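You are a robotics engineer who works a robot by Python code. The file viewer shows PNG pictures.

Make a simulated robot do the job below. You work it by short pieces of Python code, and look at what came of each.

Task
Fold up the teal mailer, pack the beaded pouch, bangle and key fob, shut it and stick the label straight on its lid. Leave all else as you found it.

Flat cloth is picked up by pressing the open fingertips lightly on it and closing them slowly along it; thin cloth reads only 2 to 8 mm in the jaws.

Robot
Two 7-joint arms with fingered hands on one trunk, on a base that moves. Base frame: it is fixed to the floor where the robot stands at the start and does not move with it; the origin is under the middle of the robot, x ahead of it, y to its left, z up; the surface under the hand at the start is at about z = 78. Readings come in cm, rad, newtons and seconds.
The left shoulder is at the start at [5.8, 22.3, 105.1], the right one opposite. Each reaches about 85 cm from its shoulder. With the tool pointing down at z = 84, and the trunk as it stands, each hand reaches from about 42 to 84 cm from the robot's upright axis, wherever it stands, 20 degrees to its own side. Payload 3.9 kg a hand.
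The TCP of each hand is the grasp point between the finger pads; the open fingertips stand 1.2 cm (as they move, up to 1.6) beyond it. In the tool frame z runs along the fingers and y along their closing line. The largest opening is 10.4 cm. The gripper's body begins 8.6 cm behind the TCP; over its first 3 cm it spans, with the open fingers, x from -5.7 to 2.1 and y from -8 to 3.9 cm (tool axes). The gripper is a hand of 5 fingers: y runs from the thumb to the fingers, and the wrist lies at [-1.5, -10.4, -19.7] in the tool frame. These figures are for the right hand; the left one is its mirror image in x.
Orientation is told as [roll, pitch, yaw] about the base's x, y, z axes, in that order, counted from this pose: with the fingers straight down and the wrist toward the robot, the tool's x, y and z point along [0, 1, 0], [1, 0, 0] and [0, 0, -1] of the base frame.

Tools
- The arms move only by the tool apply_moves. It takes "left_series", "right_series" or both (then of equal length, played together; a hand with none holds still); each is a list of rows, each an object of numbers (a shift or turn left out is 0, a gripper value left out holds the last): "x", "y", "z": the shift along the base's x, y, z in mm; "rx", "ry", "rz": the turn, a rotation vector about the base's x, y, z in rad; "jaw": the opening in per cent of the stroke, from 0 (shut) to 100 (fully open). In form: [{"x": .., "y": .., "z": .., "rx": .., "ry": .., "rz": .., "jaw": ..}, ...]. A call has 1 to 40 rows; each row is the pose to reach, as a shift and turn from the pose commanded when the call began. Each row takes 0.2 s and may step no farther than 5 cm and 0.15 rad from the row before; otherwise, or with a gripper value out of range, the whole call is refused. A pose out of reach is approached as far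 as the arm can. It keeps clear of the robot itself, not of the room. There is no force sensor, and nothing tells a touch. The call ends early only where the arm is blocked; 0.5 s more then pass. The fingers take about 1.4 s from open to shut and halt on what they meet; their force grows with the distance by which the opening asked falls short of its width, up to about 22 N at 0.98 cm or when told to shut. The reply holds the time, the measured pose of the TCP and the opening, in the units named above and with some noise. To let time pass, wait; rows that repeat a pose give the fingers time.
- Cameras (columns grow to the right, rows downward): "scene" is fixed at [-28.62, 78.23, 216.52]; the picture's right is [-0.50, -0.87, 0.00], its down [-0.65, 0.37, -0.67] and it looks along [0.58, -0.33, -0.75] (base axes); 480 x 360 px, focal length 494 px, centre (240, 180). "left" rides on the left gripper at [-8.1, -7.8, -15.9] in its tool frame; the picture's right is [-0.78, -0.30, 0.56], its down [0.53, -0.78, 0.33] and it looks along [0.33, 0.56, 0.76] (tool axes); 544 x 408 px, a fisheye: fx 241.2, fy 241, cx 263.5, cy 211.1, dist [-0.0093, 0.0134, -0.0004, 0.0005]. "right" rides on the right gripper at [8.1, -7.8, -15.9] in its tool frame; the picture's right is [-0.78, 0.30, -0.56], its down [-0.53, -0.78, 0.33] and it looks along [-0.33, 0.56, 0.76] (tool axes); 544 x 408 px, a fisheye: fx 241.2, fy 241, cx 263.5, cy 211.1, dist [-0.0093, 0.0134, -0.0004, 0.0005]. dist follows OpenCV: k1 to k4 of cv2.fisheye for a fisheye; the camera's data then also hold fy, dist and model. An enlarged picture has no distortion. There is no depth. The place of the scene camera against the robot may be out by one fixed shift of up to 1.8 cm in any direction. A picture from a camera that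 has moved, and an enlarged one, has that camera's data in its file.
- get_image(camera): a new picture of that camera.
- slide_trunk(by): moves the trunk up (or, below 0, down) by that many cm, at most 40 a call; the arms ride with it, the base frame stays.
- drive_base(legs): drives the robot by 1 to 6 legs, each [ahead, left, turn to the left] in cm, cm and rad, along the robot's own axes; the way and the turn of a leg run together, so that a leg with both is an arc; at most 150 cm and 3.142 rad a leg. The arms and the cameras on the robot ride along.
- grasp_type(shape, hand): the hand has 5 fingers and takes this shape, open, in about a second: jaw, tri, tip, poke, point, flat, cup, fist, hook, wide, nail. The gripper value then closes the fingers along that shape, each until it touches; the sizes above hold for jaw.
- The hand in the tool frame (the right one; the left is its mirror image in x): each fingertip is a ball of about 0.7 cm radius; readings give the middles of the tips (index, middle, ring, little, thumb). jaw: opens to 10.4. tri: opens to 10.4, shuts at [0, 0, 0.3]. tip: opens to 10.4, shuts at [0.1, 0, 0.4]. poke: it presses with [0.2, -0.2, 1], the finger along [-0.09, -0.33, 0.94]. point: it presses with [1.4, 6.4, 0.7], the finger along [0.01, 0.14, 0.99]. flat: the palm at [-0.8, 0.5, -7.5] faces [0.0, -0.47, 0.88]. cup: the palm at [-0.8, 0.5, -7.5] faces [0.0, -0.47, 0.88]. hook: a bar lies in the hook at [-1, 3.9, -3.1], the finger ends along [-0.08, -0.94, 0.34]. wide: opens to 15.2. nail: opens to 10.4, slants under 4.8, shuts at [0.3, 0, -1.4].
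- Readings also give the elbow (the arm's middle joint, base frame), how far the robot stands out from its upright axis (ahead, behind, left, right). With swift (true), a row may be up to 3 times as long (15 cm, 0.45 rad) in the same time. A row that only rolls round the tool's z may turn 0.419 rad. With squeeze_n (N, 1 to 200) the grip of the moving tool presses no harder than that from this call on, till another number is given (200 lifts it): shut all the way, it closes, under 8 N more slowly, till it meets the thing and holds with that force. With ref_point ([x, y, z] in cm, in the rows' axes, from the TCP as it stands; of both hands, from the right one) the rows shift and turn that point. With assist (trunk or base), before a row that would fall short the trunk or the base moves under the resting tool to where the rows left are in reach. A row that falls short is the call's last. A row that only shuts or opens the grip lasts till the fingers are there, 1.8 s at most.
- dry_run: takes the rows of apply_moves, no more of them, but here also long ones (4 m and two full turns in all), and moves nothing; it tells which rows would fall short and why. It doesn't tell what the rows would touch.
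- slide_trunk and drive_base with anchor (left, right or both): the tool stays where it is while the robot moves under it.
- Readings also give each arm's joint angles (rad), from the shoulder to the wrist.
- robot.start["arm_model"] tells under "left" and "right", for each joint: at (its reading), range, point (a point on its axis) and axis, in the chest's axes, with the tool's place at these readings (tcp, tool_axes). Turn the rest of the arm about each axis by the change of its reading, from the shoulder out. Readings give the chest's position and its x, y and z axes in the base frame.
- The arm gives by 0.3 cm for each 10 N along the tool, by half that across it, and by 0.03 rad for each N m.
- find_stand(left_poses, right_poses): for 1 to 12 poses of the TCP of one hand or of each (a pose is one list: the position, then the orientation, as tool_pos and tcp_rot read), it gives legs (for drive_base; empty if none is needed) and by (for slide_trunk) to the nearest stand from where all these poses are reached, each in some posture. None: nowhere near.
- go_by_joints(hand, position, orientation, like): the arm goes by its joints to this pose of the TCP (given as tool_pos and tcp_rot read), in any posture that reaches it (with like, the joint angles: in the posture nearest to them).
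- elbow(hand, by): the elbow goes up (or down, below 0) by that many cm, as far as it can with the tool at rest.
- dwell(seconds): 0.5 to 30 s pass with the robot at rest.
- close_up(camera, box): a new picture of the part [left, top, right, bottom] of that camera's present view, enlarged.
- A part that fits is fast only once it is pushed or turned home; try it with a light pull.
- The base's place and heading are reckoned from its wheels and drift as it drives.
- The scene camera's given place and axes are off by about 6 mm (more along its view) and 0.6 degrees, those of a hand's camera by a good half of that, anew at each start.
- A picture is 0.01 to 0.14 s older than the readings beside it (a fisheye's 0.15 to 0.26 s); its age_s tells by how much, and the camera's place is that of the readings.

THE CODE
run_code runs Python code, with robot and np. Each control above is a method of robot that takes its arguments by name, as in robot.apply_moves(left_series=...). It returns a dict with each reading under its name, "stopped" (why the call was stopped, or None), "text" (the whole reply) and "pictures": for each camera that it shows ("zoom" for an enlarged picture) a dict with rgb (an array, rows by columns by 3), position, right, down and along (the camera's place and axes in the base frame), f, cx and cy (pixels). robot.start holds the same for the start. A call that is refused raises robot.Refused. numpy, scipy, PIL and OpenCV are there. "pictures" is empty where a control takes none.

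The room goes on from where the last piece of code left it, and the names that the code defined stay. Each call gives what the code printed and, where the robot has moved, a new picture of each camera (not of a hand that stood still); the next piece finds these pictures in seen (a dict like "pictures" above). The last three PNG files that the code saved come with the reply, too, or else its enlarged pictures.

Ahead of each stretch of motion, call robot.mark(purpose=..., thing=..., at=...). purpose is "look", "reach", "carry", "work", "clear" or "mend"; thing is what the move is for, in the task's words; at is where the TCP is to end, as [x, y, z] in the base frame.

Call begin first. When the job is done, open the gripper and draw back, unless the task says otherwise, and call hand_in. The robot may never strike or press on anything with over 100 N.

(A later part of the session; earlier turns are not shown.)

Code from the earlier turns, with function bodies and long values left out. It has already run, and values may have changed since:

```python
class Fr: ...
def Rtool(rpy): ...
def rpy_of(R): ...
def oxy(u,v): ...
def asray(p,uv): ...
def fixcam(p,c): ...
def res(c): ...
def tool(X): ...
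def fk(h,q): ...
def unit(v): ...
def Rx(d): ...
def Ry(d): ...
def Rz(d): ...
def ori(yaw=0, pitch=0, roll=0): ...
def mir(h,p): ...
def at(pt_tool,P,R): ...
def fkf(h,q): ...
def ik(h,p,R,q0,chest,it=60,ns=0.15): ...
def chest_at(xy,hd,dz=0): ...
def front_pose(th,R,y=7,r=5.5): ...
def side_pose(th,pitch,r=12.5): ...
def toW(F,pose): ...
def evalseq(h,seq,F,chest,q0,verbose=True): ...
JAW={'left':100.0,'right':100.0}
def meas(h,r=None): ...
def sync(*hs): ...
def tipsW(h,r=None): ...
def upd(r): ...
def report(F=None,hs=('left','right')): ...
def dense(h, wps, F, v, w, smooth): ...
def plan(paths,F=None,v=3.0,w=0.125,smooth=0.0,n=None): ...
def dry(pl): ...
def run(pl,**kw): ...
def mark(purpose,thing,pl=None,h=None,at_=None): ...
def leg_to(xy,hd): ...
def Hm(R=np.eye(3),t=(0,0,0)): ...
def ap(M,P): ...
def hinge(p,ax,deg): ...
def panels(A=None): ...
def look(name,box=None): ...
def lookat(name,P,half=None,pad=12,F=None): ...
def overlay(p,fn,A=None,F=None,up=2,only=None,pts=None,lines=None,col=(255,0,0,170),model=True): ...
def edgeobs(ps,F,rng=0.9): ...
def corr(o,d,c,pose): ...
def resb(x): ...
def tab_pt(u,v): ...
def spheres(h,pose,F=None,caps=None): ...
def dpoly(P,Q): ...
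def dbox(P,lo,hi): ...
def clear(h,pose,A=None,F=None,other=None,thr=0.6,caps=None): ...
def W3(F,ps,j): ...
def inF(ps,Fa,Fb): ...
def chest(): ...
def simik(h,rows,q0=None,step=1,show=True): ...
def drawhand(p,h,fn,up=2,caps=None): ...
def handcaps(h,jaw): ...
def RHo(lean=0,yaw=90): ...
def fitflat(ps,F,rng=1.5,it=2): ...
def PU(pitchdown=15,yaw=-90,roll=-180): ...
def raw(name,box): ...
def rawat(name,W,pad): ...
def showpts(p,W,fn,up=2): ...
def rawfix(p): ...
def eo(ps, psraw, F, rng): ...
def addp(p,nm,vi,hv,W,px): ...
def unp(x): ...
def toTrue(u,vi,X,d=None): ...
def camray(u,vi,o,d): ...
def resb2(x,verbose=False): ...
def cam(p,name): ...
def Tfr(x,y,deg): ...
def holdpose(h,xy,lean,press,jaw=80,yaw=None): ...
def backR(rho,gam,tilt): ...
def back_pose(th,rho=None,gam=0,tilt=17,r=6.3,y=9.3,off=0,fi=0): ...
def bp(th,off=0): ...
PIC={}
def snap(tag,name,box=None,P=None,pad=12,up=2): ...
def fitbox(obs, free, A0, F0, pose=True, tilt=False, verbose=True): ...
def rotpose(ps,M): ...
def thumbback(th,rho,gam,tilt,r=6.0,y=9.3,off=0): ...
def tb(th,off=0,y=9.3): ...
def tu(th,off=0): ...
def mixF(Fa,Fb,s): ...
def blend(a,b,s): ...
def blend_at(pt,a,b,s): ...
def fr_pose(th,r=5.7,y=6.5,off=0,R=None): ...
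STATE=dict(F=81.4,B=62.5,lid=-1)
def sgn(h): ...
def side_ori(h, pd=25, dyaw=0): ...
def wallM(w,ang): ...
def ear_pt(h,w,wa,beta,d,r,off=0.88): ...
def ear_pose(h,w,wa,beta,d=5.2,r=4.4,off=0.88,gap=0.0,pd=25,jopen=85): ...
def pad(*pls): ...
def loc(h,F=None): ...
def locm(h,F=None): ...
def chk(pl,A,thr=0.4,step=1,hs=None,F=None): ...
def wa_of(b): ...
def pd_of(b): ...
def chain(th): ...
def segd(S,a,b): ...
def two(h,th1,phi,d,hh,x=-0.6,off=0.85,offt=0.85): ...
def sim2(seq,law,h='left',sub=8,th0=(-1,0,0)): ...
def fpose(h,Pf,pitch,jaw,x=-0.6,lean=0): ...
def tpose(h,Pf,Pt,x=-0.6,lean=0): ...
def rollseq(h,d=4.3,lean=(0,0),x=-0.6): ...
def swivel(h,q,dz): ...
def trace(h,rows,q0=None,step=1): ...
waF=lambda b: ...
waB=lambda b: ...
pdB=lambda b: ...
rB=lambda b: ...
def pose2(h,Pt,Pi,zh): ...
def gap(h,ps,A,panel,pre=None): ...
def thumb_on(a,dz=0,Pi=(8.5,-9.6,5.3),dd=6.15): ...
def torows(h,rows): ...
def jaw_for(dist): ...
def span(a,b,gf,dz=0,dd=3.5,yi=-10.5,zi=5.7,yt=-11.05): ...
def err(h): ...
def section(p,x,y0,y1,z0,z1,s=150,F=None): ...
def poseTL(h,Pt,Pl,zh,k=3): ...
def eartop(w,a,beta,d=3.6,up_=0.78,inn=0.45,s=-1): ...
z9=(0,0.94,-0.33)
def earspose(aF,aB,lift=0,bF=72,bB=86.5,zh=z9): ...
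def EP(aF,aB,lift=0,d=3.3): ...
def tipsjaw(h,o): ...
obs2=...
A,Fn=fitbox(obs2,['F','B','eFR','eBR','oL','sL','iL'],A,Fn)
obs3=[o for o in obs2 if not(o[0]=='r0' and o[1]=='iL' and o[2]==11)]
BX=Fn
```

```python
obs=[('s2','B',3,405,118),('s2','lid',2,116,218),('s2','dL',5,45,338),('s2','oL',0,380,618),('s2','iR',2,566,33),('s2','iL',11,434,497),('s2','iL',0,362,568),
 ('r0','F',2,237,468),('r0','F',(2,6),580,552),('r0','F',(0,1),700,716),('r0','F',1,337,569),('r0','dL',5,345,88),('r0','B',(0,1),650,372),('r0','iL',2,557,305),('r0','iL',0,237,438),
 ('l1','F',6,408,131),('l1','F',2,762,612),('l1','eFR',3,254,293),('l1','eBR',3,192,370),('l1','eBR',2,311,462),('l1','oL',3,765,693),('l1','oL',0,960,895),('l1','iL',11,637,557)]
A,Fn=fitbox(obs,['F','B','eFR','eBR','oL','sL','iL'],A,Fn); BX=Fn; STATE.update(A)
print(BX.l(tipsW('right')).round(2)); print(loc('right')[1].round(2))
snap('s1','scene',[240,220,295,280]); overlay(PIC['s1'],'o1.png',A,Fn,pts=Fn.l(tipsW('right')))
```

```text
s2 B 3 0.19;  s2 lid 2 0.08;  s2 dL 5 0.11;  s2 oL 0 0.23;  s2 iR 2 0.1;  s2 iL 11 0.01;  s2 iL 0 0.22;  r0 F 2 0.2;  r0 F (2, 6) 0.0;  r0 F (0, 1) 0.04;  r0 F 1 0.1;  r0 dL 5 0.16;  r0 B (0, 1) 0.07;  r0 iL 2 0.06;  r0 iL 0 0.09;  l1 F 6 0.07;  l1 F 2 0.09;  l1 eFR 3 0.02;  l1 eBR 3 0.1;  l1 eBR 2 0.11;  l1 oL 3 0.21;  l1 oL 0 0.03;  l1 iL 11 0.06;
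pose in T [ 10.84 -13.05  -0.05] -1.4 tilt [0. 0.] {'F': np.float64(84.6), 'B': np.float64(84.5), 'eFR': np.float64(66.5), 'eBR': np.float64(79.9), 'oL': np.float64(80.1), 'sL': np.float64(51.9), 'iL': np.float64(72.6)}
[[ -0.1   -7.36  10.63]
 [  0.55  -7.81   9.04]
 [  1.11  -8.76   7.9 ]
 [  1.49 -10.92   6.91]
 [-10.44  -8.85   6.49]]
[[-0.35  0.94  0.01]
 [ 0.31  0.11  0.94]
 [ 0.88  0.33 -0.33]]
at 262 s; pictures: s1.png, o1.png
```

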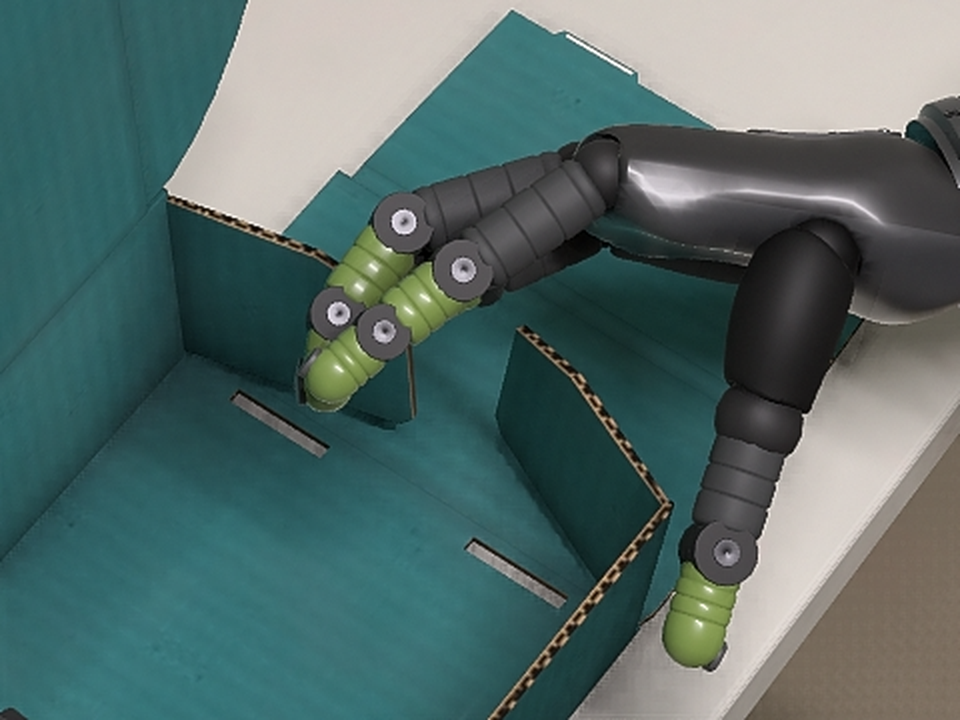

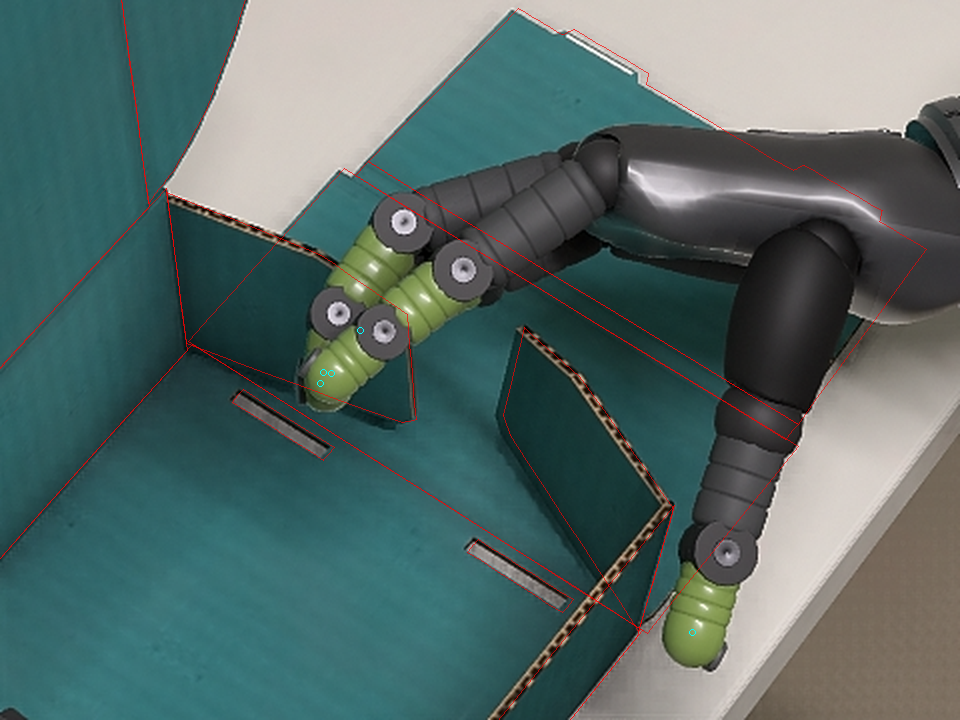

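```python
cor=np.array([0.08,-0.05,-0.03])
def TL(a,b): 
    p,R,j=poseTL('right',a,b,z9); return (p+cor,R,j)
ws=[TL((-10.3,-9.2,6.6),(1.7,-11.2,7.5)),TL((-10.0,-9.7,6.6),(3.3,-11.4,8.2)),TL((-9.5,-10.1,6.5),(4.95,-11.5,8.15)),TL((-9.4,-10.1,6.3),(4.95,-11.5,7.3))]
for w_ in ws: print(round(w_[2]),clear('right',W3(BX,w_[:2],w_[2]),STATE,thr=0.7))
pl=plan({'right':ws},v=1.2,w=0.06); print(len(pl['right']))
mark('mend','teal mailer walls',pl)
r=run(pl,squeeze_n=4); report()
snap('s1','scene',[240,220,295,280]); overlay(PIC['s1'],'o1.png',STATE,pts=BX.l(tipsW('right')))
snap('l1','left',[195,105,305,215]); overlay(PIC['l1'],'o2.png',STATE,pts=BX.l(tipsW('right')))
```

```text
96 ['eBR:f3d 0.4']
111 ['F:t1 0.6', 'eFR:t1 0.6', 'eBR:f3d 0.4']
123 ['F:t1 0.0', 'eFR:t1 0.1', 'eBR:f3d 0.2']
122 ['F:t1 -0.1', 'eFR:t1 -0.0', 'eBR:f3d -0.6']
5
t 263.1 stopped None
left tcp [-0.99 10.    5.77] err [ 0.17 -0.18 -0.18] [ 0.009 -0.003 -0.001] open 4.69 jaw q [ 1.02  0.47 -0.55  1.53  1.65 -1.54 -0.98] elbow [-23.  38.   9.]
   tips [[-1.84, 7.04, 6.28], [-0.2, 6.8, 6.27], [1.49, 6.86, 6.69], [3.04, 6.88, 8.03], [-0.66, 12.86, 4.59]]
right tcp [-2.8  -8.66  8.54] err [-0.12  0.14  0.19] [-0.003  0.002 -0.007] open 12.06 wide q [ 0.33  0.34  0.03  1.96  1.45 -1.02  0.25] elbow [-39. -32.  -3.]
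   tips [[3.29, -7.71, 11.09], [4.24, -8.38, 9.79], [4.83, -9.21, 8.46], [4.88, -11.55, 7.73], [-9.46, -10.07, 6.38]]
at 263 s; pictures: scene, right, o1.png, l1.png, o2.png
```

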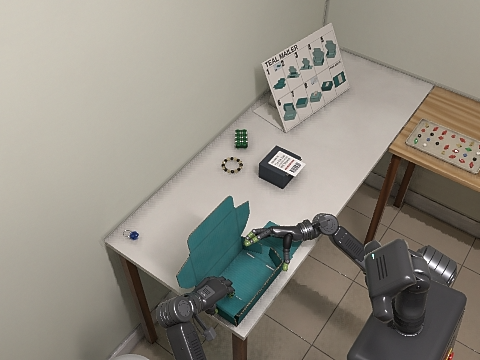

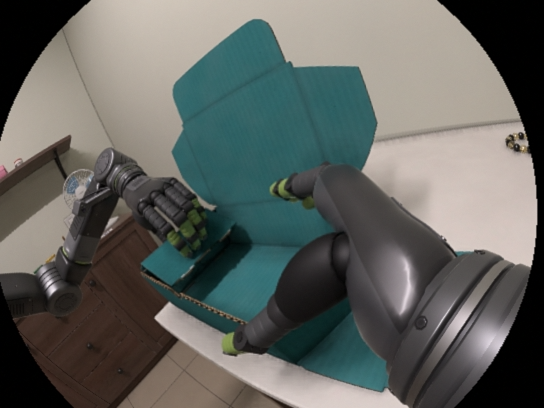

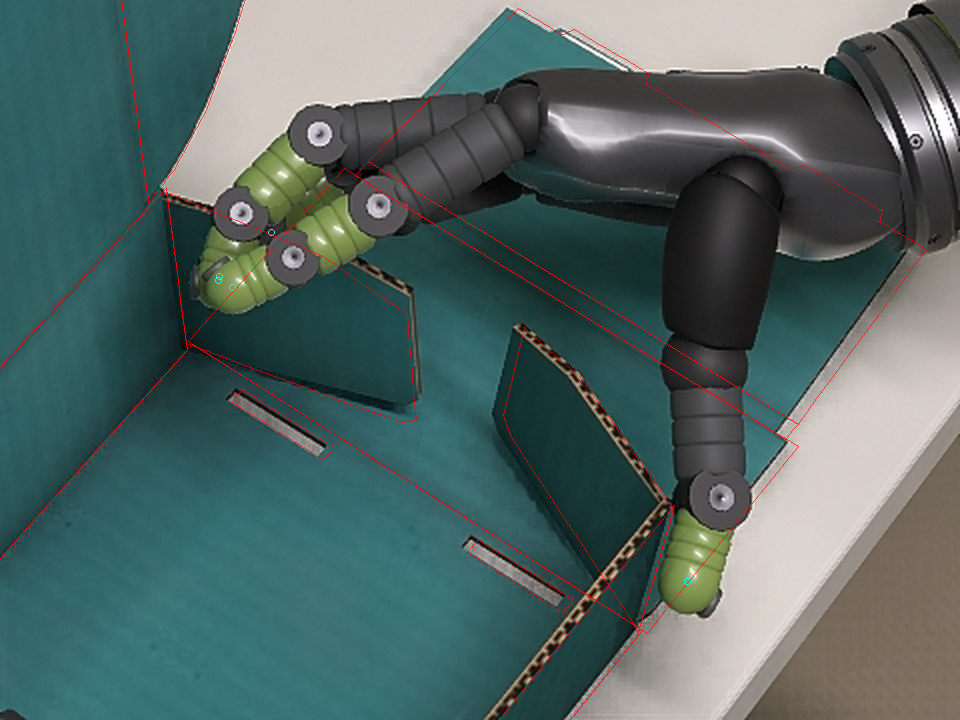

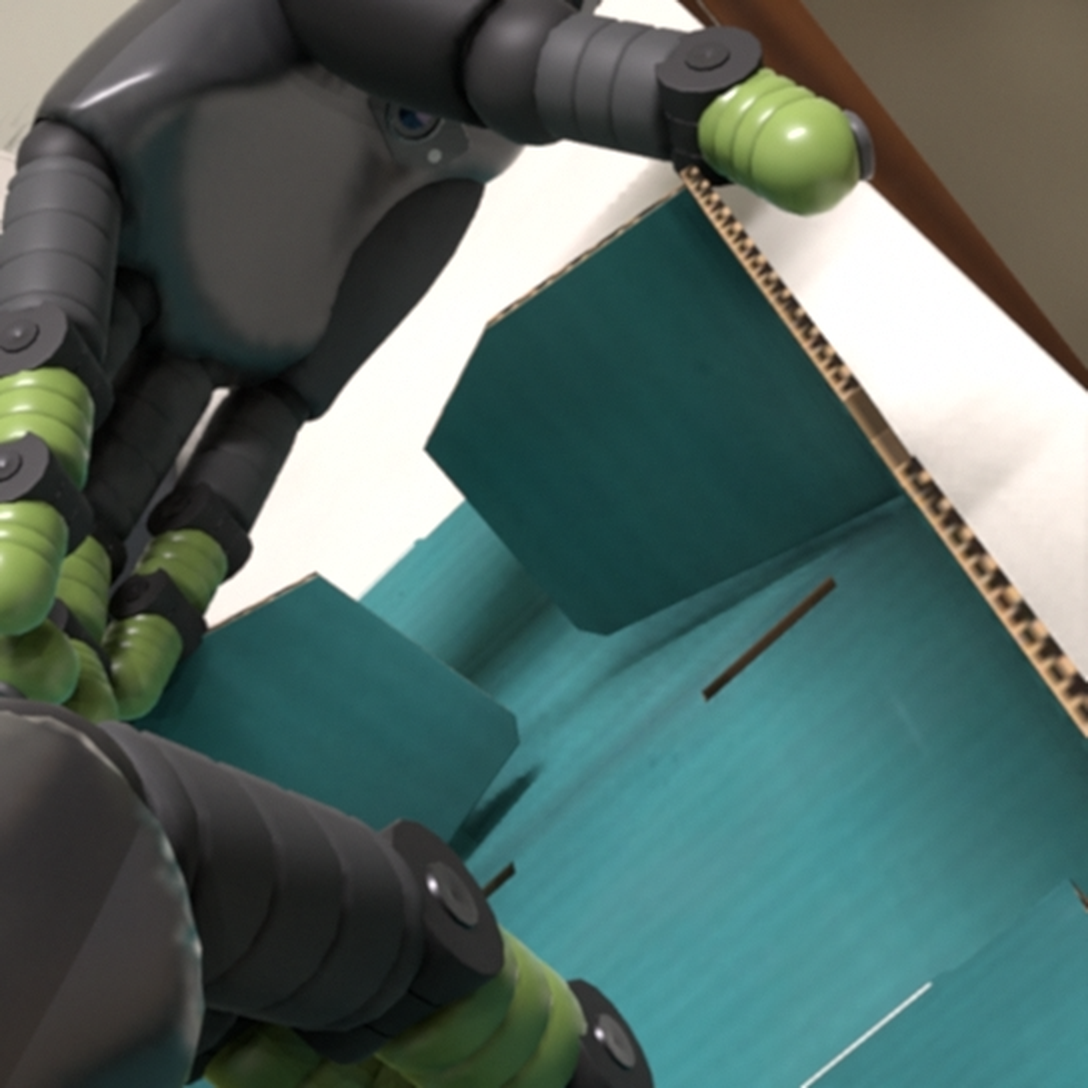

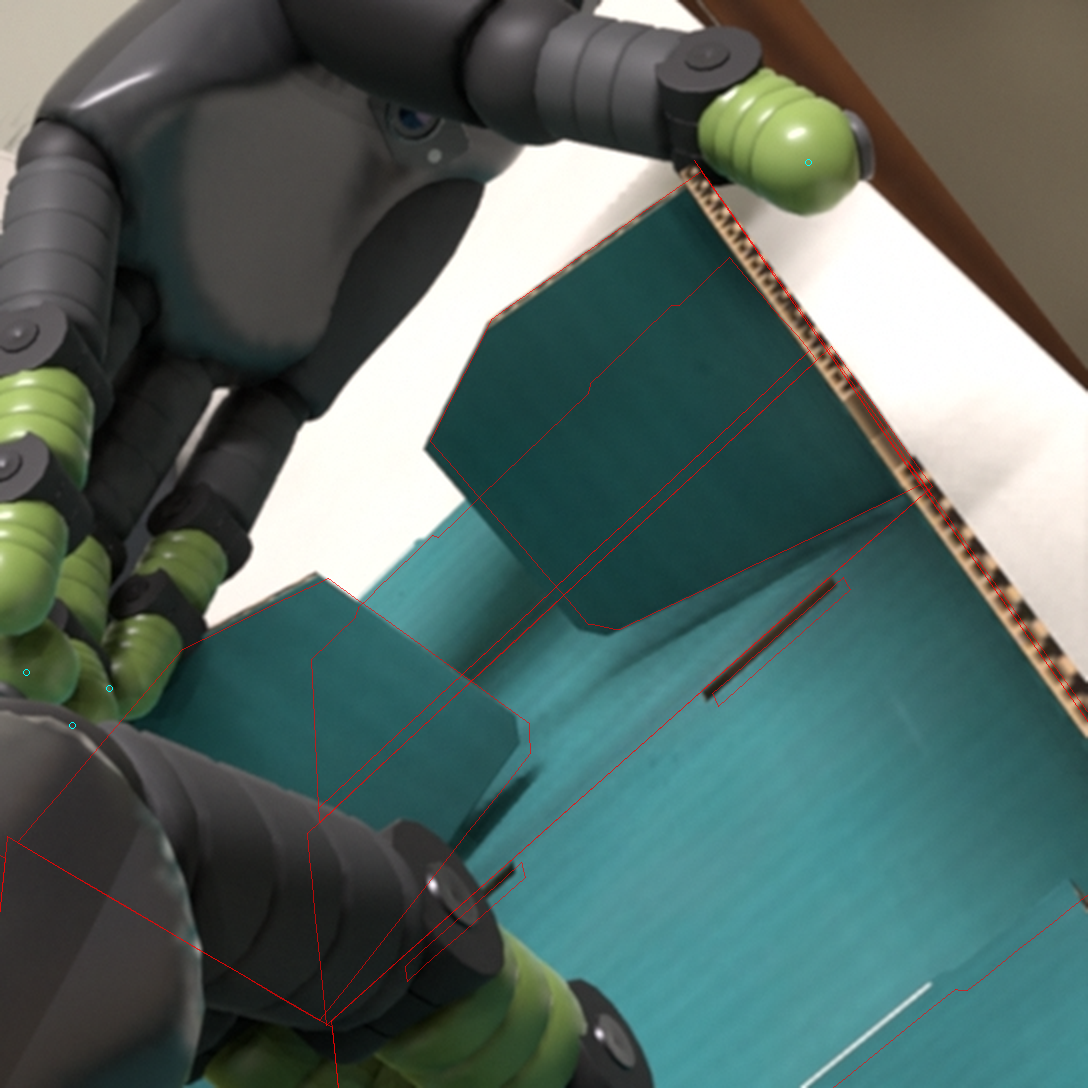

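```python
pl=plan({'right':[TL((-8.4,-10.2,6.3),(4.05,-11.6,6.95))]},n=4)
pl['right']+= [pl['right'][-1]]*2
mark('work','teal mailer walls',pl)
r=run(pl,squeeze_n=4); report()
snap('s2','scene',[195,215,315,345]); overlay(PIC['s2'],'o0.png',dict(STATE,F=90,B=90))
snap('r0','right',[120,150,380,380]); overlay(PIC['r0'],'o1.png',dict(STATE,F=90,B=90))
snap('l1','left',[195,105,375,285]); overlay(PIC['l1'],'o2.png',dict(STATE,F=90,B=90),pts=BX.l(tipsW('right')))
```

```text
t 265.1 stopped None
left tcp [-0.97 10.02  5.76] err [ 0.18 -0.15 -0.19] [ 0.009 -0.003  0.001] open 4.41 jaw q [ 1.02  0.47 -0.55  1.53  1.64 -1.54 -0.98] elbow [-23.  38.   9.]
   tips [[-1.83, 7.07, 6.27], [-0.18, 6.83, 6.26], [1.51, 6.9, 6.68], [3.06, 6.91, 8.02], [-0.69, 12.9, 4.43]]
right tcp [-2.82 -9.52  8.24] err [-0.03 -0.01 -0.02] [-0.005  0.005 -0.003] open 10.73 wide q [ 0.33  0.35  0.05  1.94  1.51 -1.04  0.19] elbow [-38. -32.  -3.]
   tips [[1.89, -8.08, 10.3], [3.35, -8.61, 9.15], [3.15, -9.52, 7.53], [3.9, -11.66, 6.87], [-8.32, -10.38, 6.41]]
at 265 s; pictures: scene, right, o1.png, l1.png, o2.png
```

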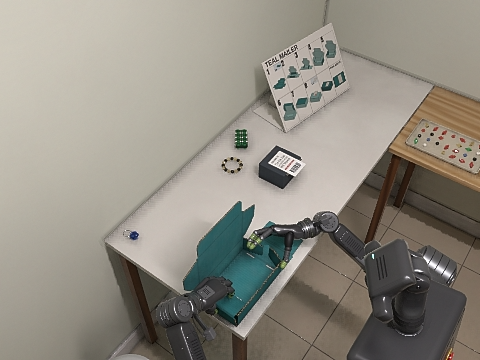

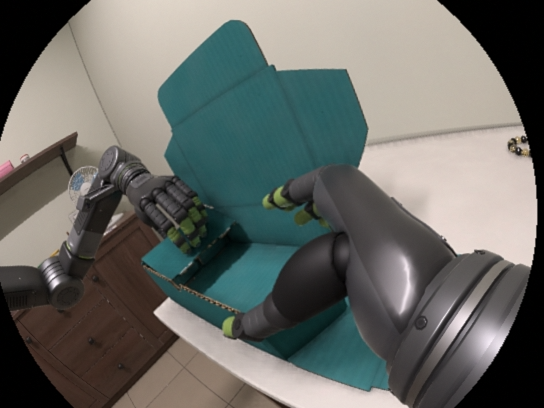

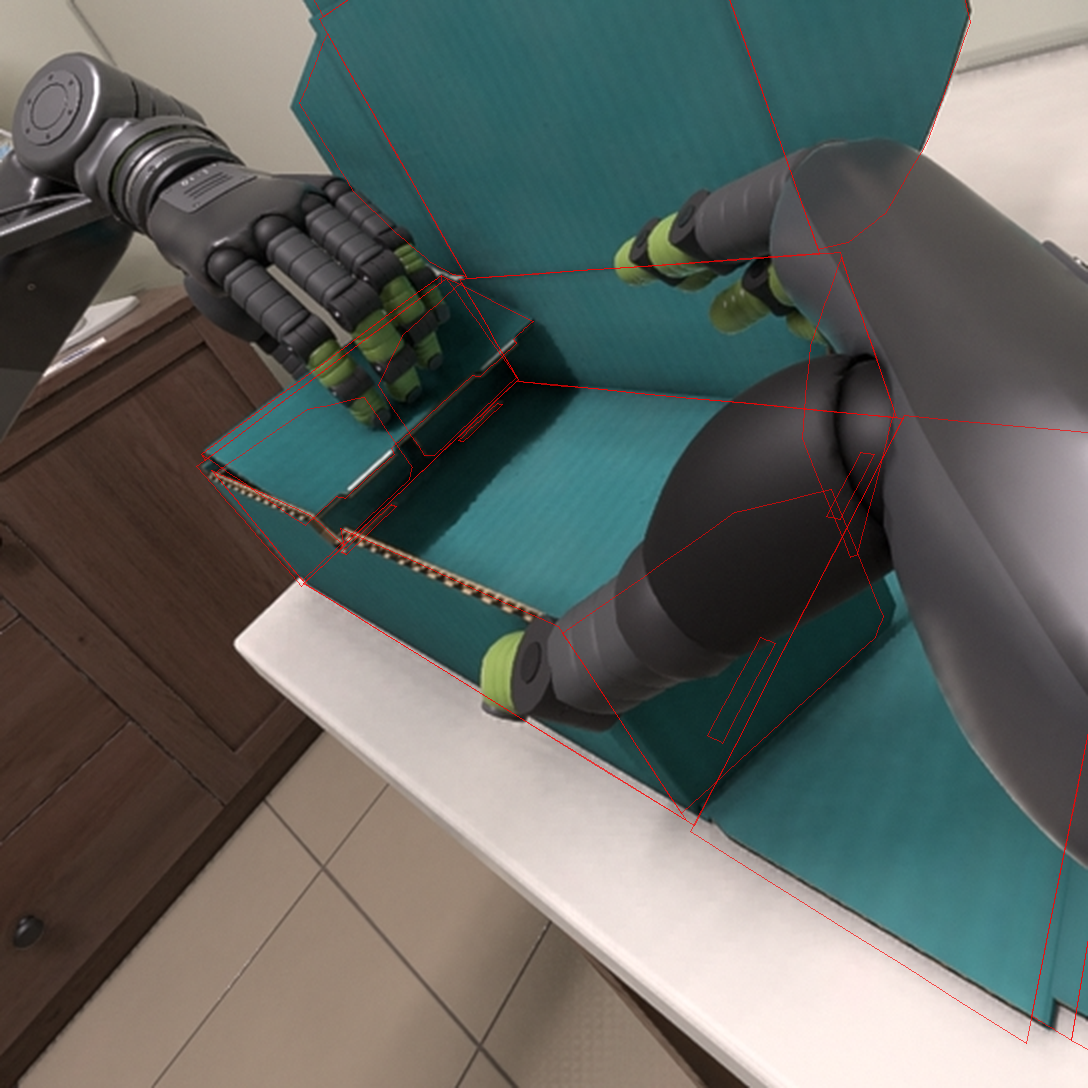

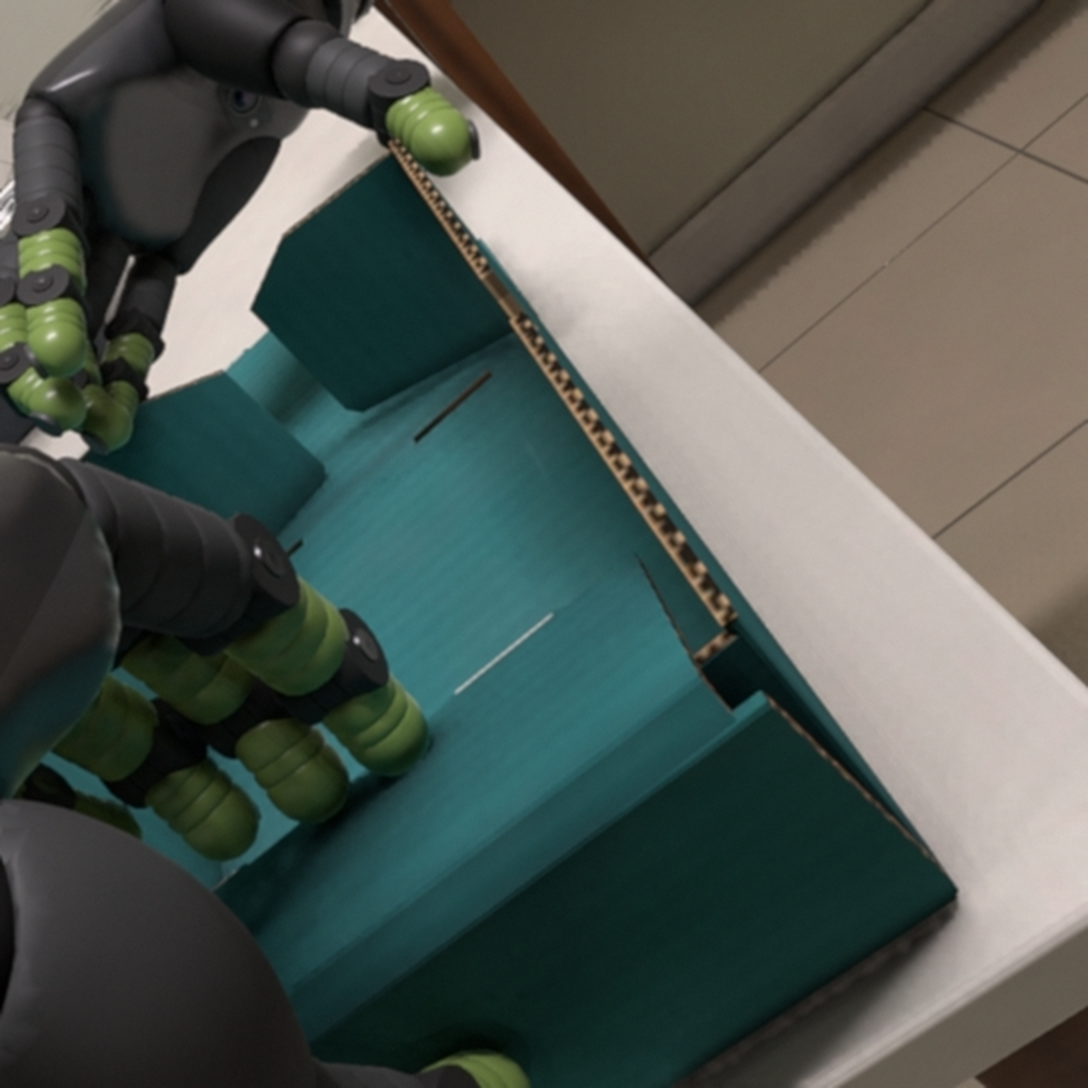

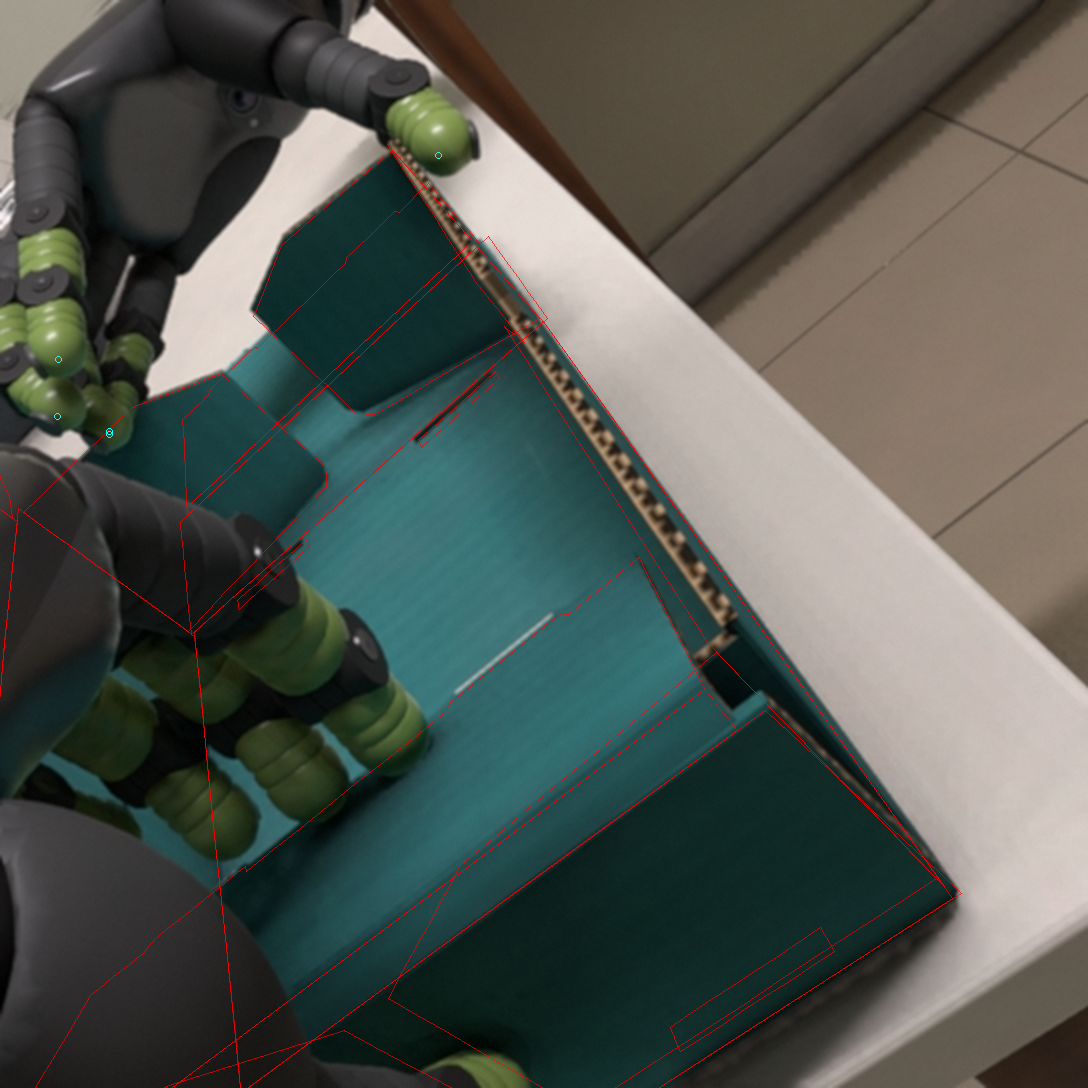

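```python
obs=[('r0','F',2,211,475),('r0','F',(2,6),520,610),('r0','F',0,700,812),('r0','F',1,303,582),('r0','dL',5,291,106),('r0','B',(0,1),650,393),('r0','iL',2,533,321),('r0','iL',0,202,455),('r0','oR',3,1052,1027),
 ('l1','F',6,395,145),('l1','F',2,730,619),('l1','eFR',3,251,309),('l1','eBR',3,222,371),('l1','eBR',2,326,470),('l1','oL',3,765,693),('l1','oL',0,957,895),('l1','iL',11,637,557)]
A,Fn=fitbox(obs,['F','B','eFR','eBR','oL','sL','iL'],dict(STATE,F=88,B=90),BX)
overlay(PIC['s2'],'o0.png',A,Fn)
print(Fn.l(tipsW('left')).round(2))
```

```text
r0 F 2 0.15;  r0 F (2, 6) 0.05;  r0 F 0 0.13;  r0 F 1 0.28;  r0 dL 5 0.09;  r0 B (0, 1) 0.0;  r0 iL 2 0.03;  r0 iL 0 0.04;  r0 oR 3 0.2;  l1 F 6 0.2;  l1 F 2 0.12;  l1 eFR 3 0.08;  l1 eBR 3 0.12;  l1 eBR 2 0.1;  l1 oL 3 0.07;  l1 oL 0 0.17;  l1 iL 11 0.01;
pose in T [ 10.93 -13.16  -0.05] -0.9 tilt [ 0. -0.] {'F': np.float64(88.0), 'B': np.float64(91.5), 'eFR': np.float64(65.2), 'eBR': np.float64(77.0), 'oL': np.float64(80.3), 'sL': np.float64(45.6), 'iL': np.float64(79.3)}
[[-1.84  7.19  6.27]
 [-0.2   6.93  6.26]
 [ 1.49  6.98  6.68]
 [ 3.04  6.98  8.02]
 [-0.65 13.    4.43]]
at 265 s; pictures: o0.png
```

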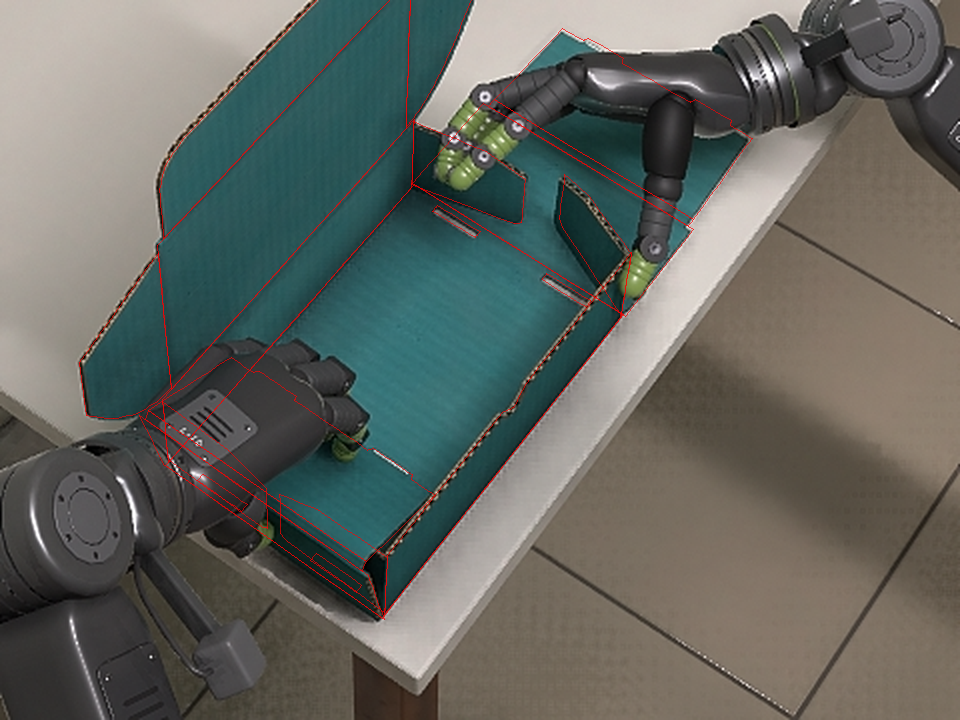

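```python
BX=Fn; STATE.update(A)
p,R=loc('right')
plR=plan({'right':[(p+[0.1,0,-0.25],R,JAW['right'])]},n=1)
mark('work','teal mailer walls',plR); r=run(plR)
wl=[tpose('left',*two('left',t,phi,4.7,hh),x=-0.7,lean=2)[0] for t,phi,hh in [(87,128,4.6),(89,145,4.4),(89,160,4.0)]]
pl=plan({'left':wl},v=1.0,w=0.075); print(len(pl['left']))
mark('work','teal mailer left inner wall',pl)
r=run(pl,squeeze_n=9); report()
snap('s2','scene',[195,215,315,345])
snap('r0','right',[130,170,290,330]); 
snap('l1','left',[150,90,400,340])
```

```text
8
t 268.2 stopped None
left tcp [-1.02  9.83  5.3 ] err [-0.06 -0.63  1.24] [-0.039 -0.011 -0.005] open 4.47 jaw q [ 1.18  0.43 -0.75  1.6   1.37 -1.63 -0.7 ] elbow [-20.  37.  12.]
   tips [[-1.54, 7.0, 4.63], [0.07, 7.06, 4.86], [1.78, 7.29, 5.2], [3.18, 7.03, 6.47], [-1.02, 12.89, 5.31]]
right tcp [-3.16 -9.56  8.15] err [-0.29 -0.19  0.14] [-0.004 -0.002 -0.006] open 9.31 wide q [ 0.33  0.34  0.04  1.93  1.51 -1.04  0.18] elbow [-39. -32.  -3.]
   tips [[1.79, -8.17, 10.35], [2.48, -8.72, 8.84], [3.04, -9.53, 7.45], [3.27, -11.65, 6.85], [-8.51, -10.19, 6.29]]
at 270 s; pictures: scene, right, left, s2.png, r0.png, l1.png
```

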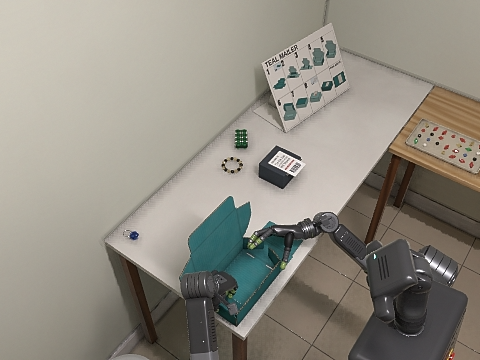

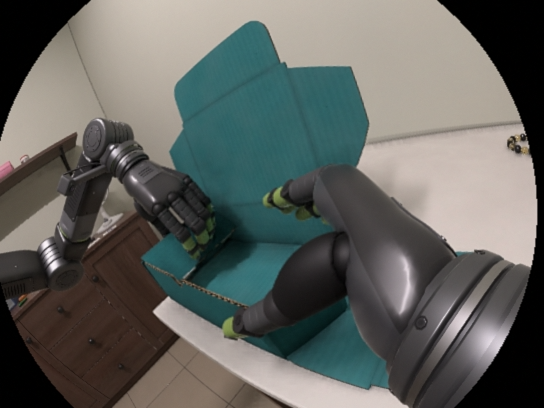

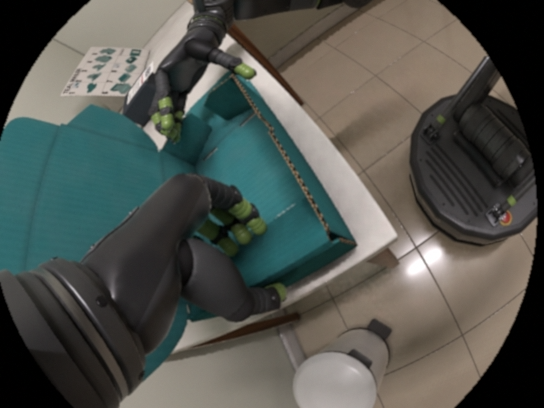

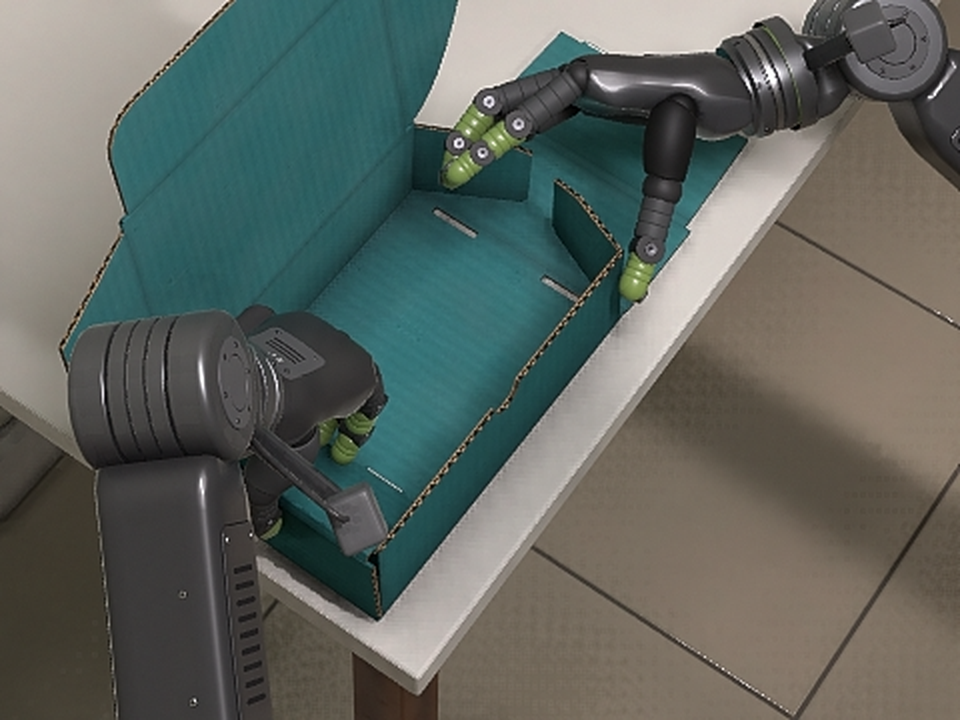

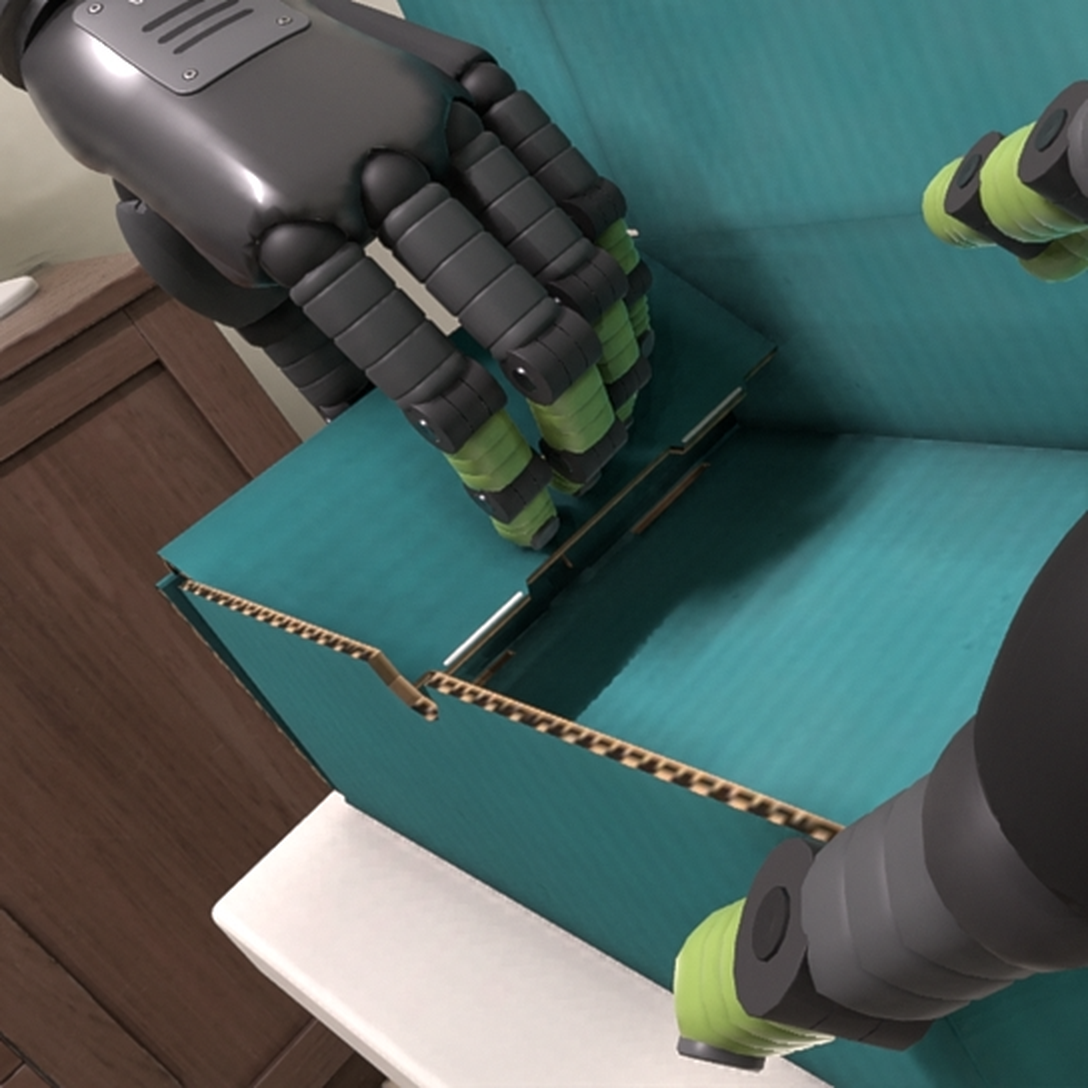

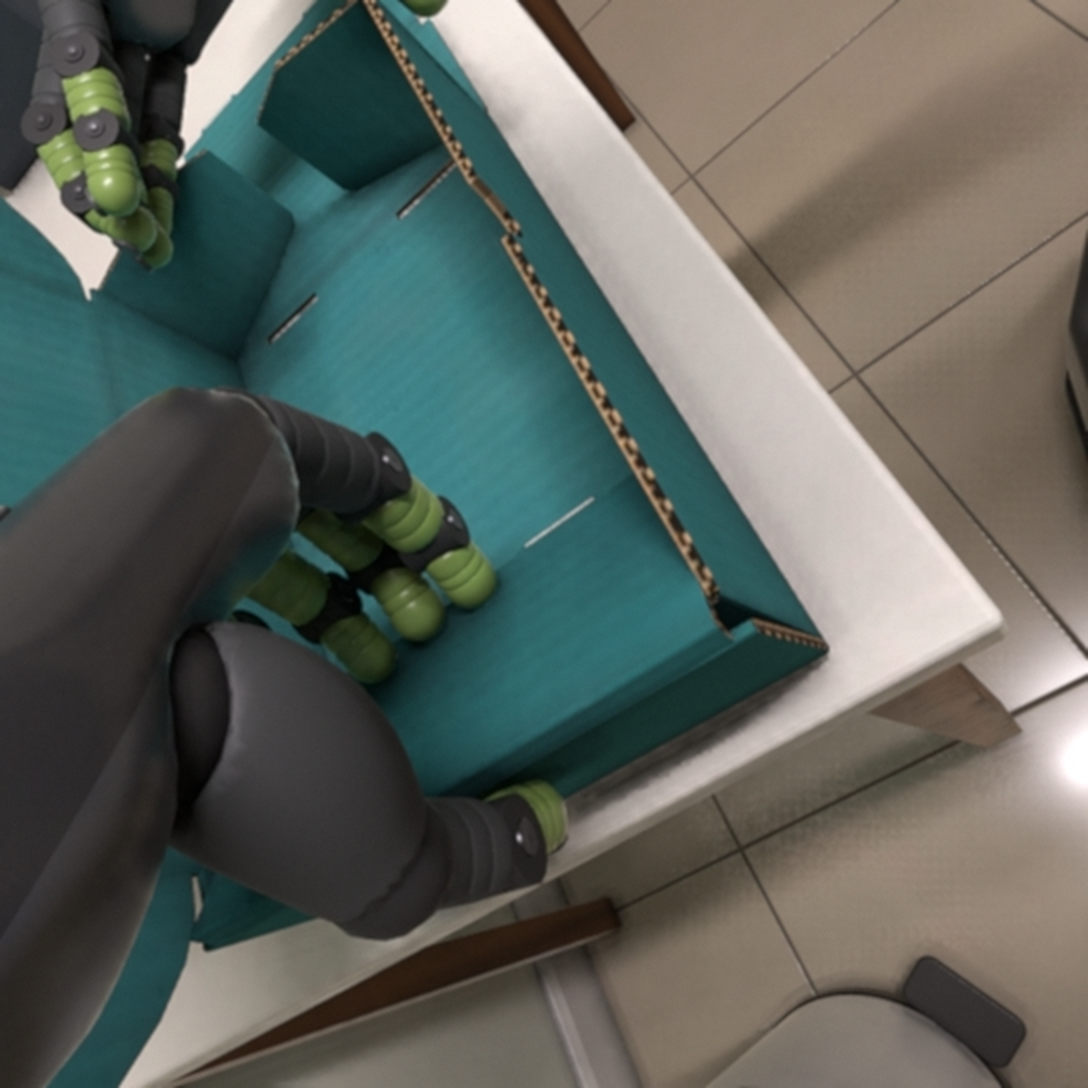

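```python
snap('r1','right',[140,238,180,278]); snap('l2','left',[295,205,350,260]); snap('s3','scene',[225,295,255,330])
```

```text
at 274 s; pictures: r1.png, l2.png, s3.png
```

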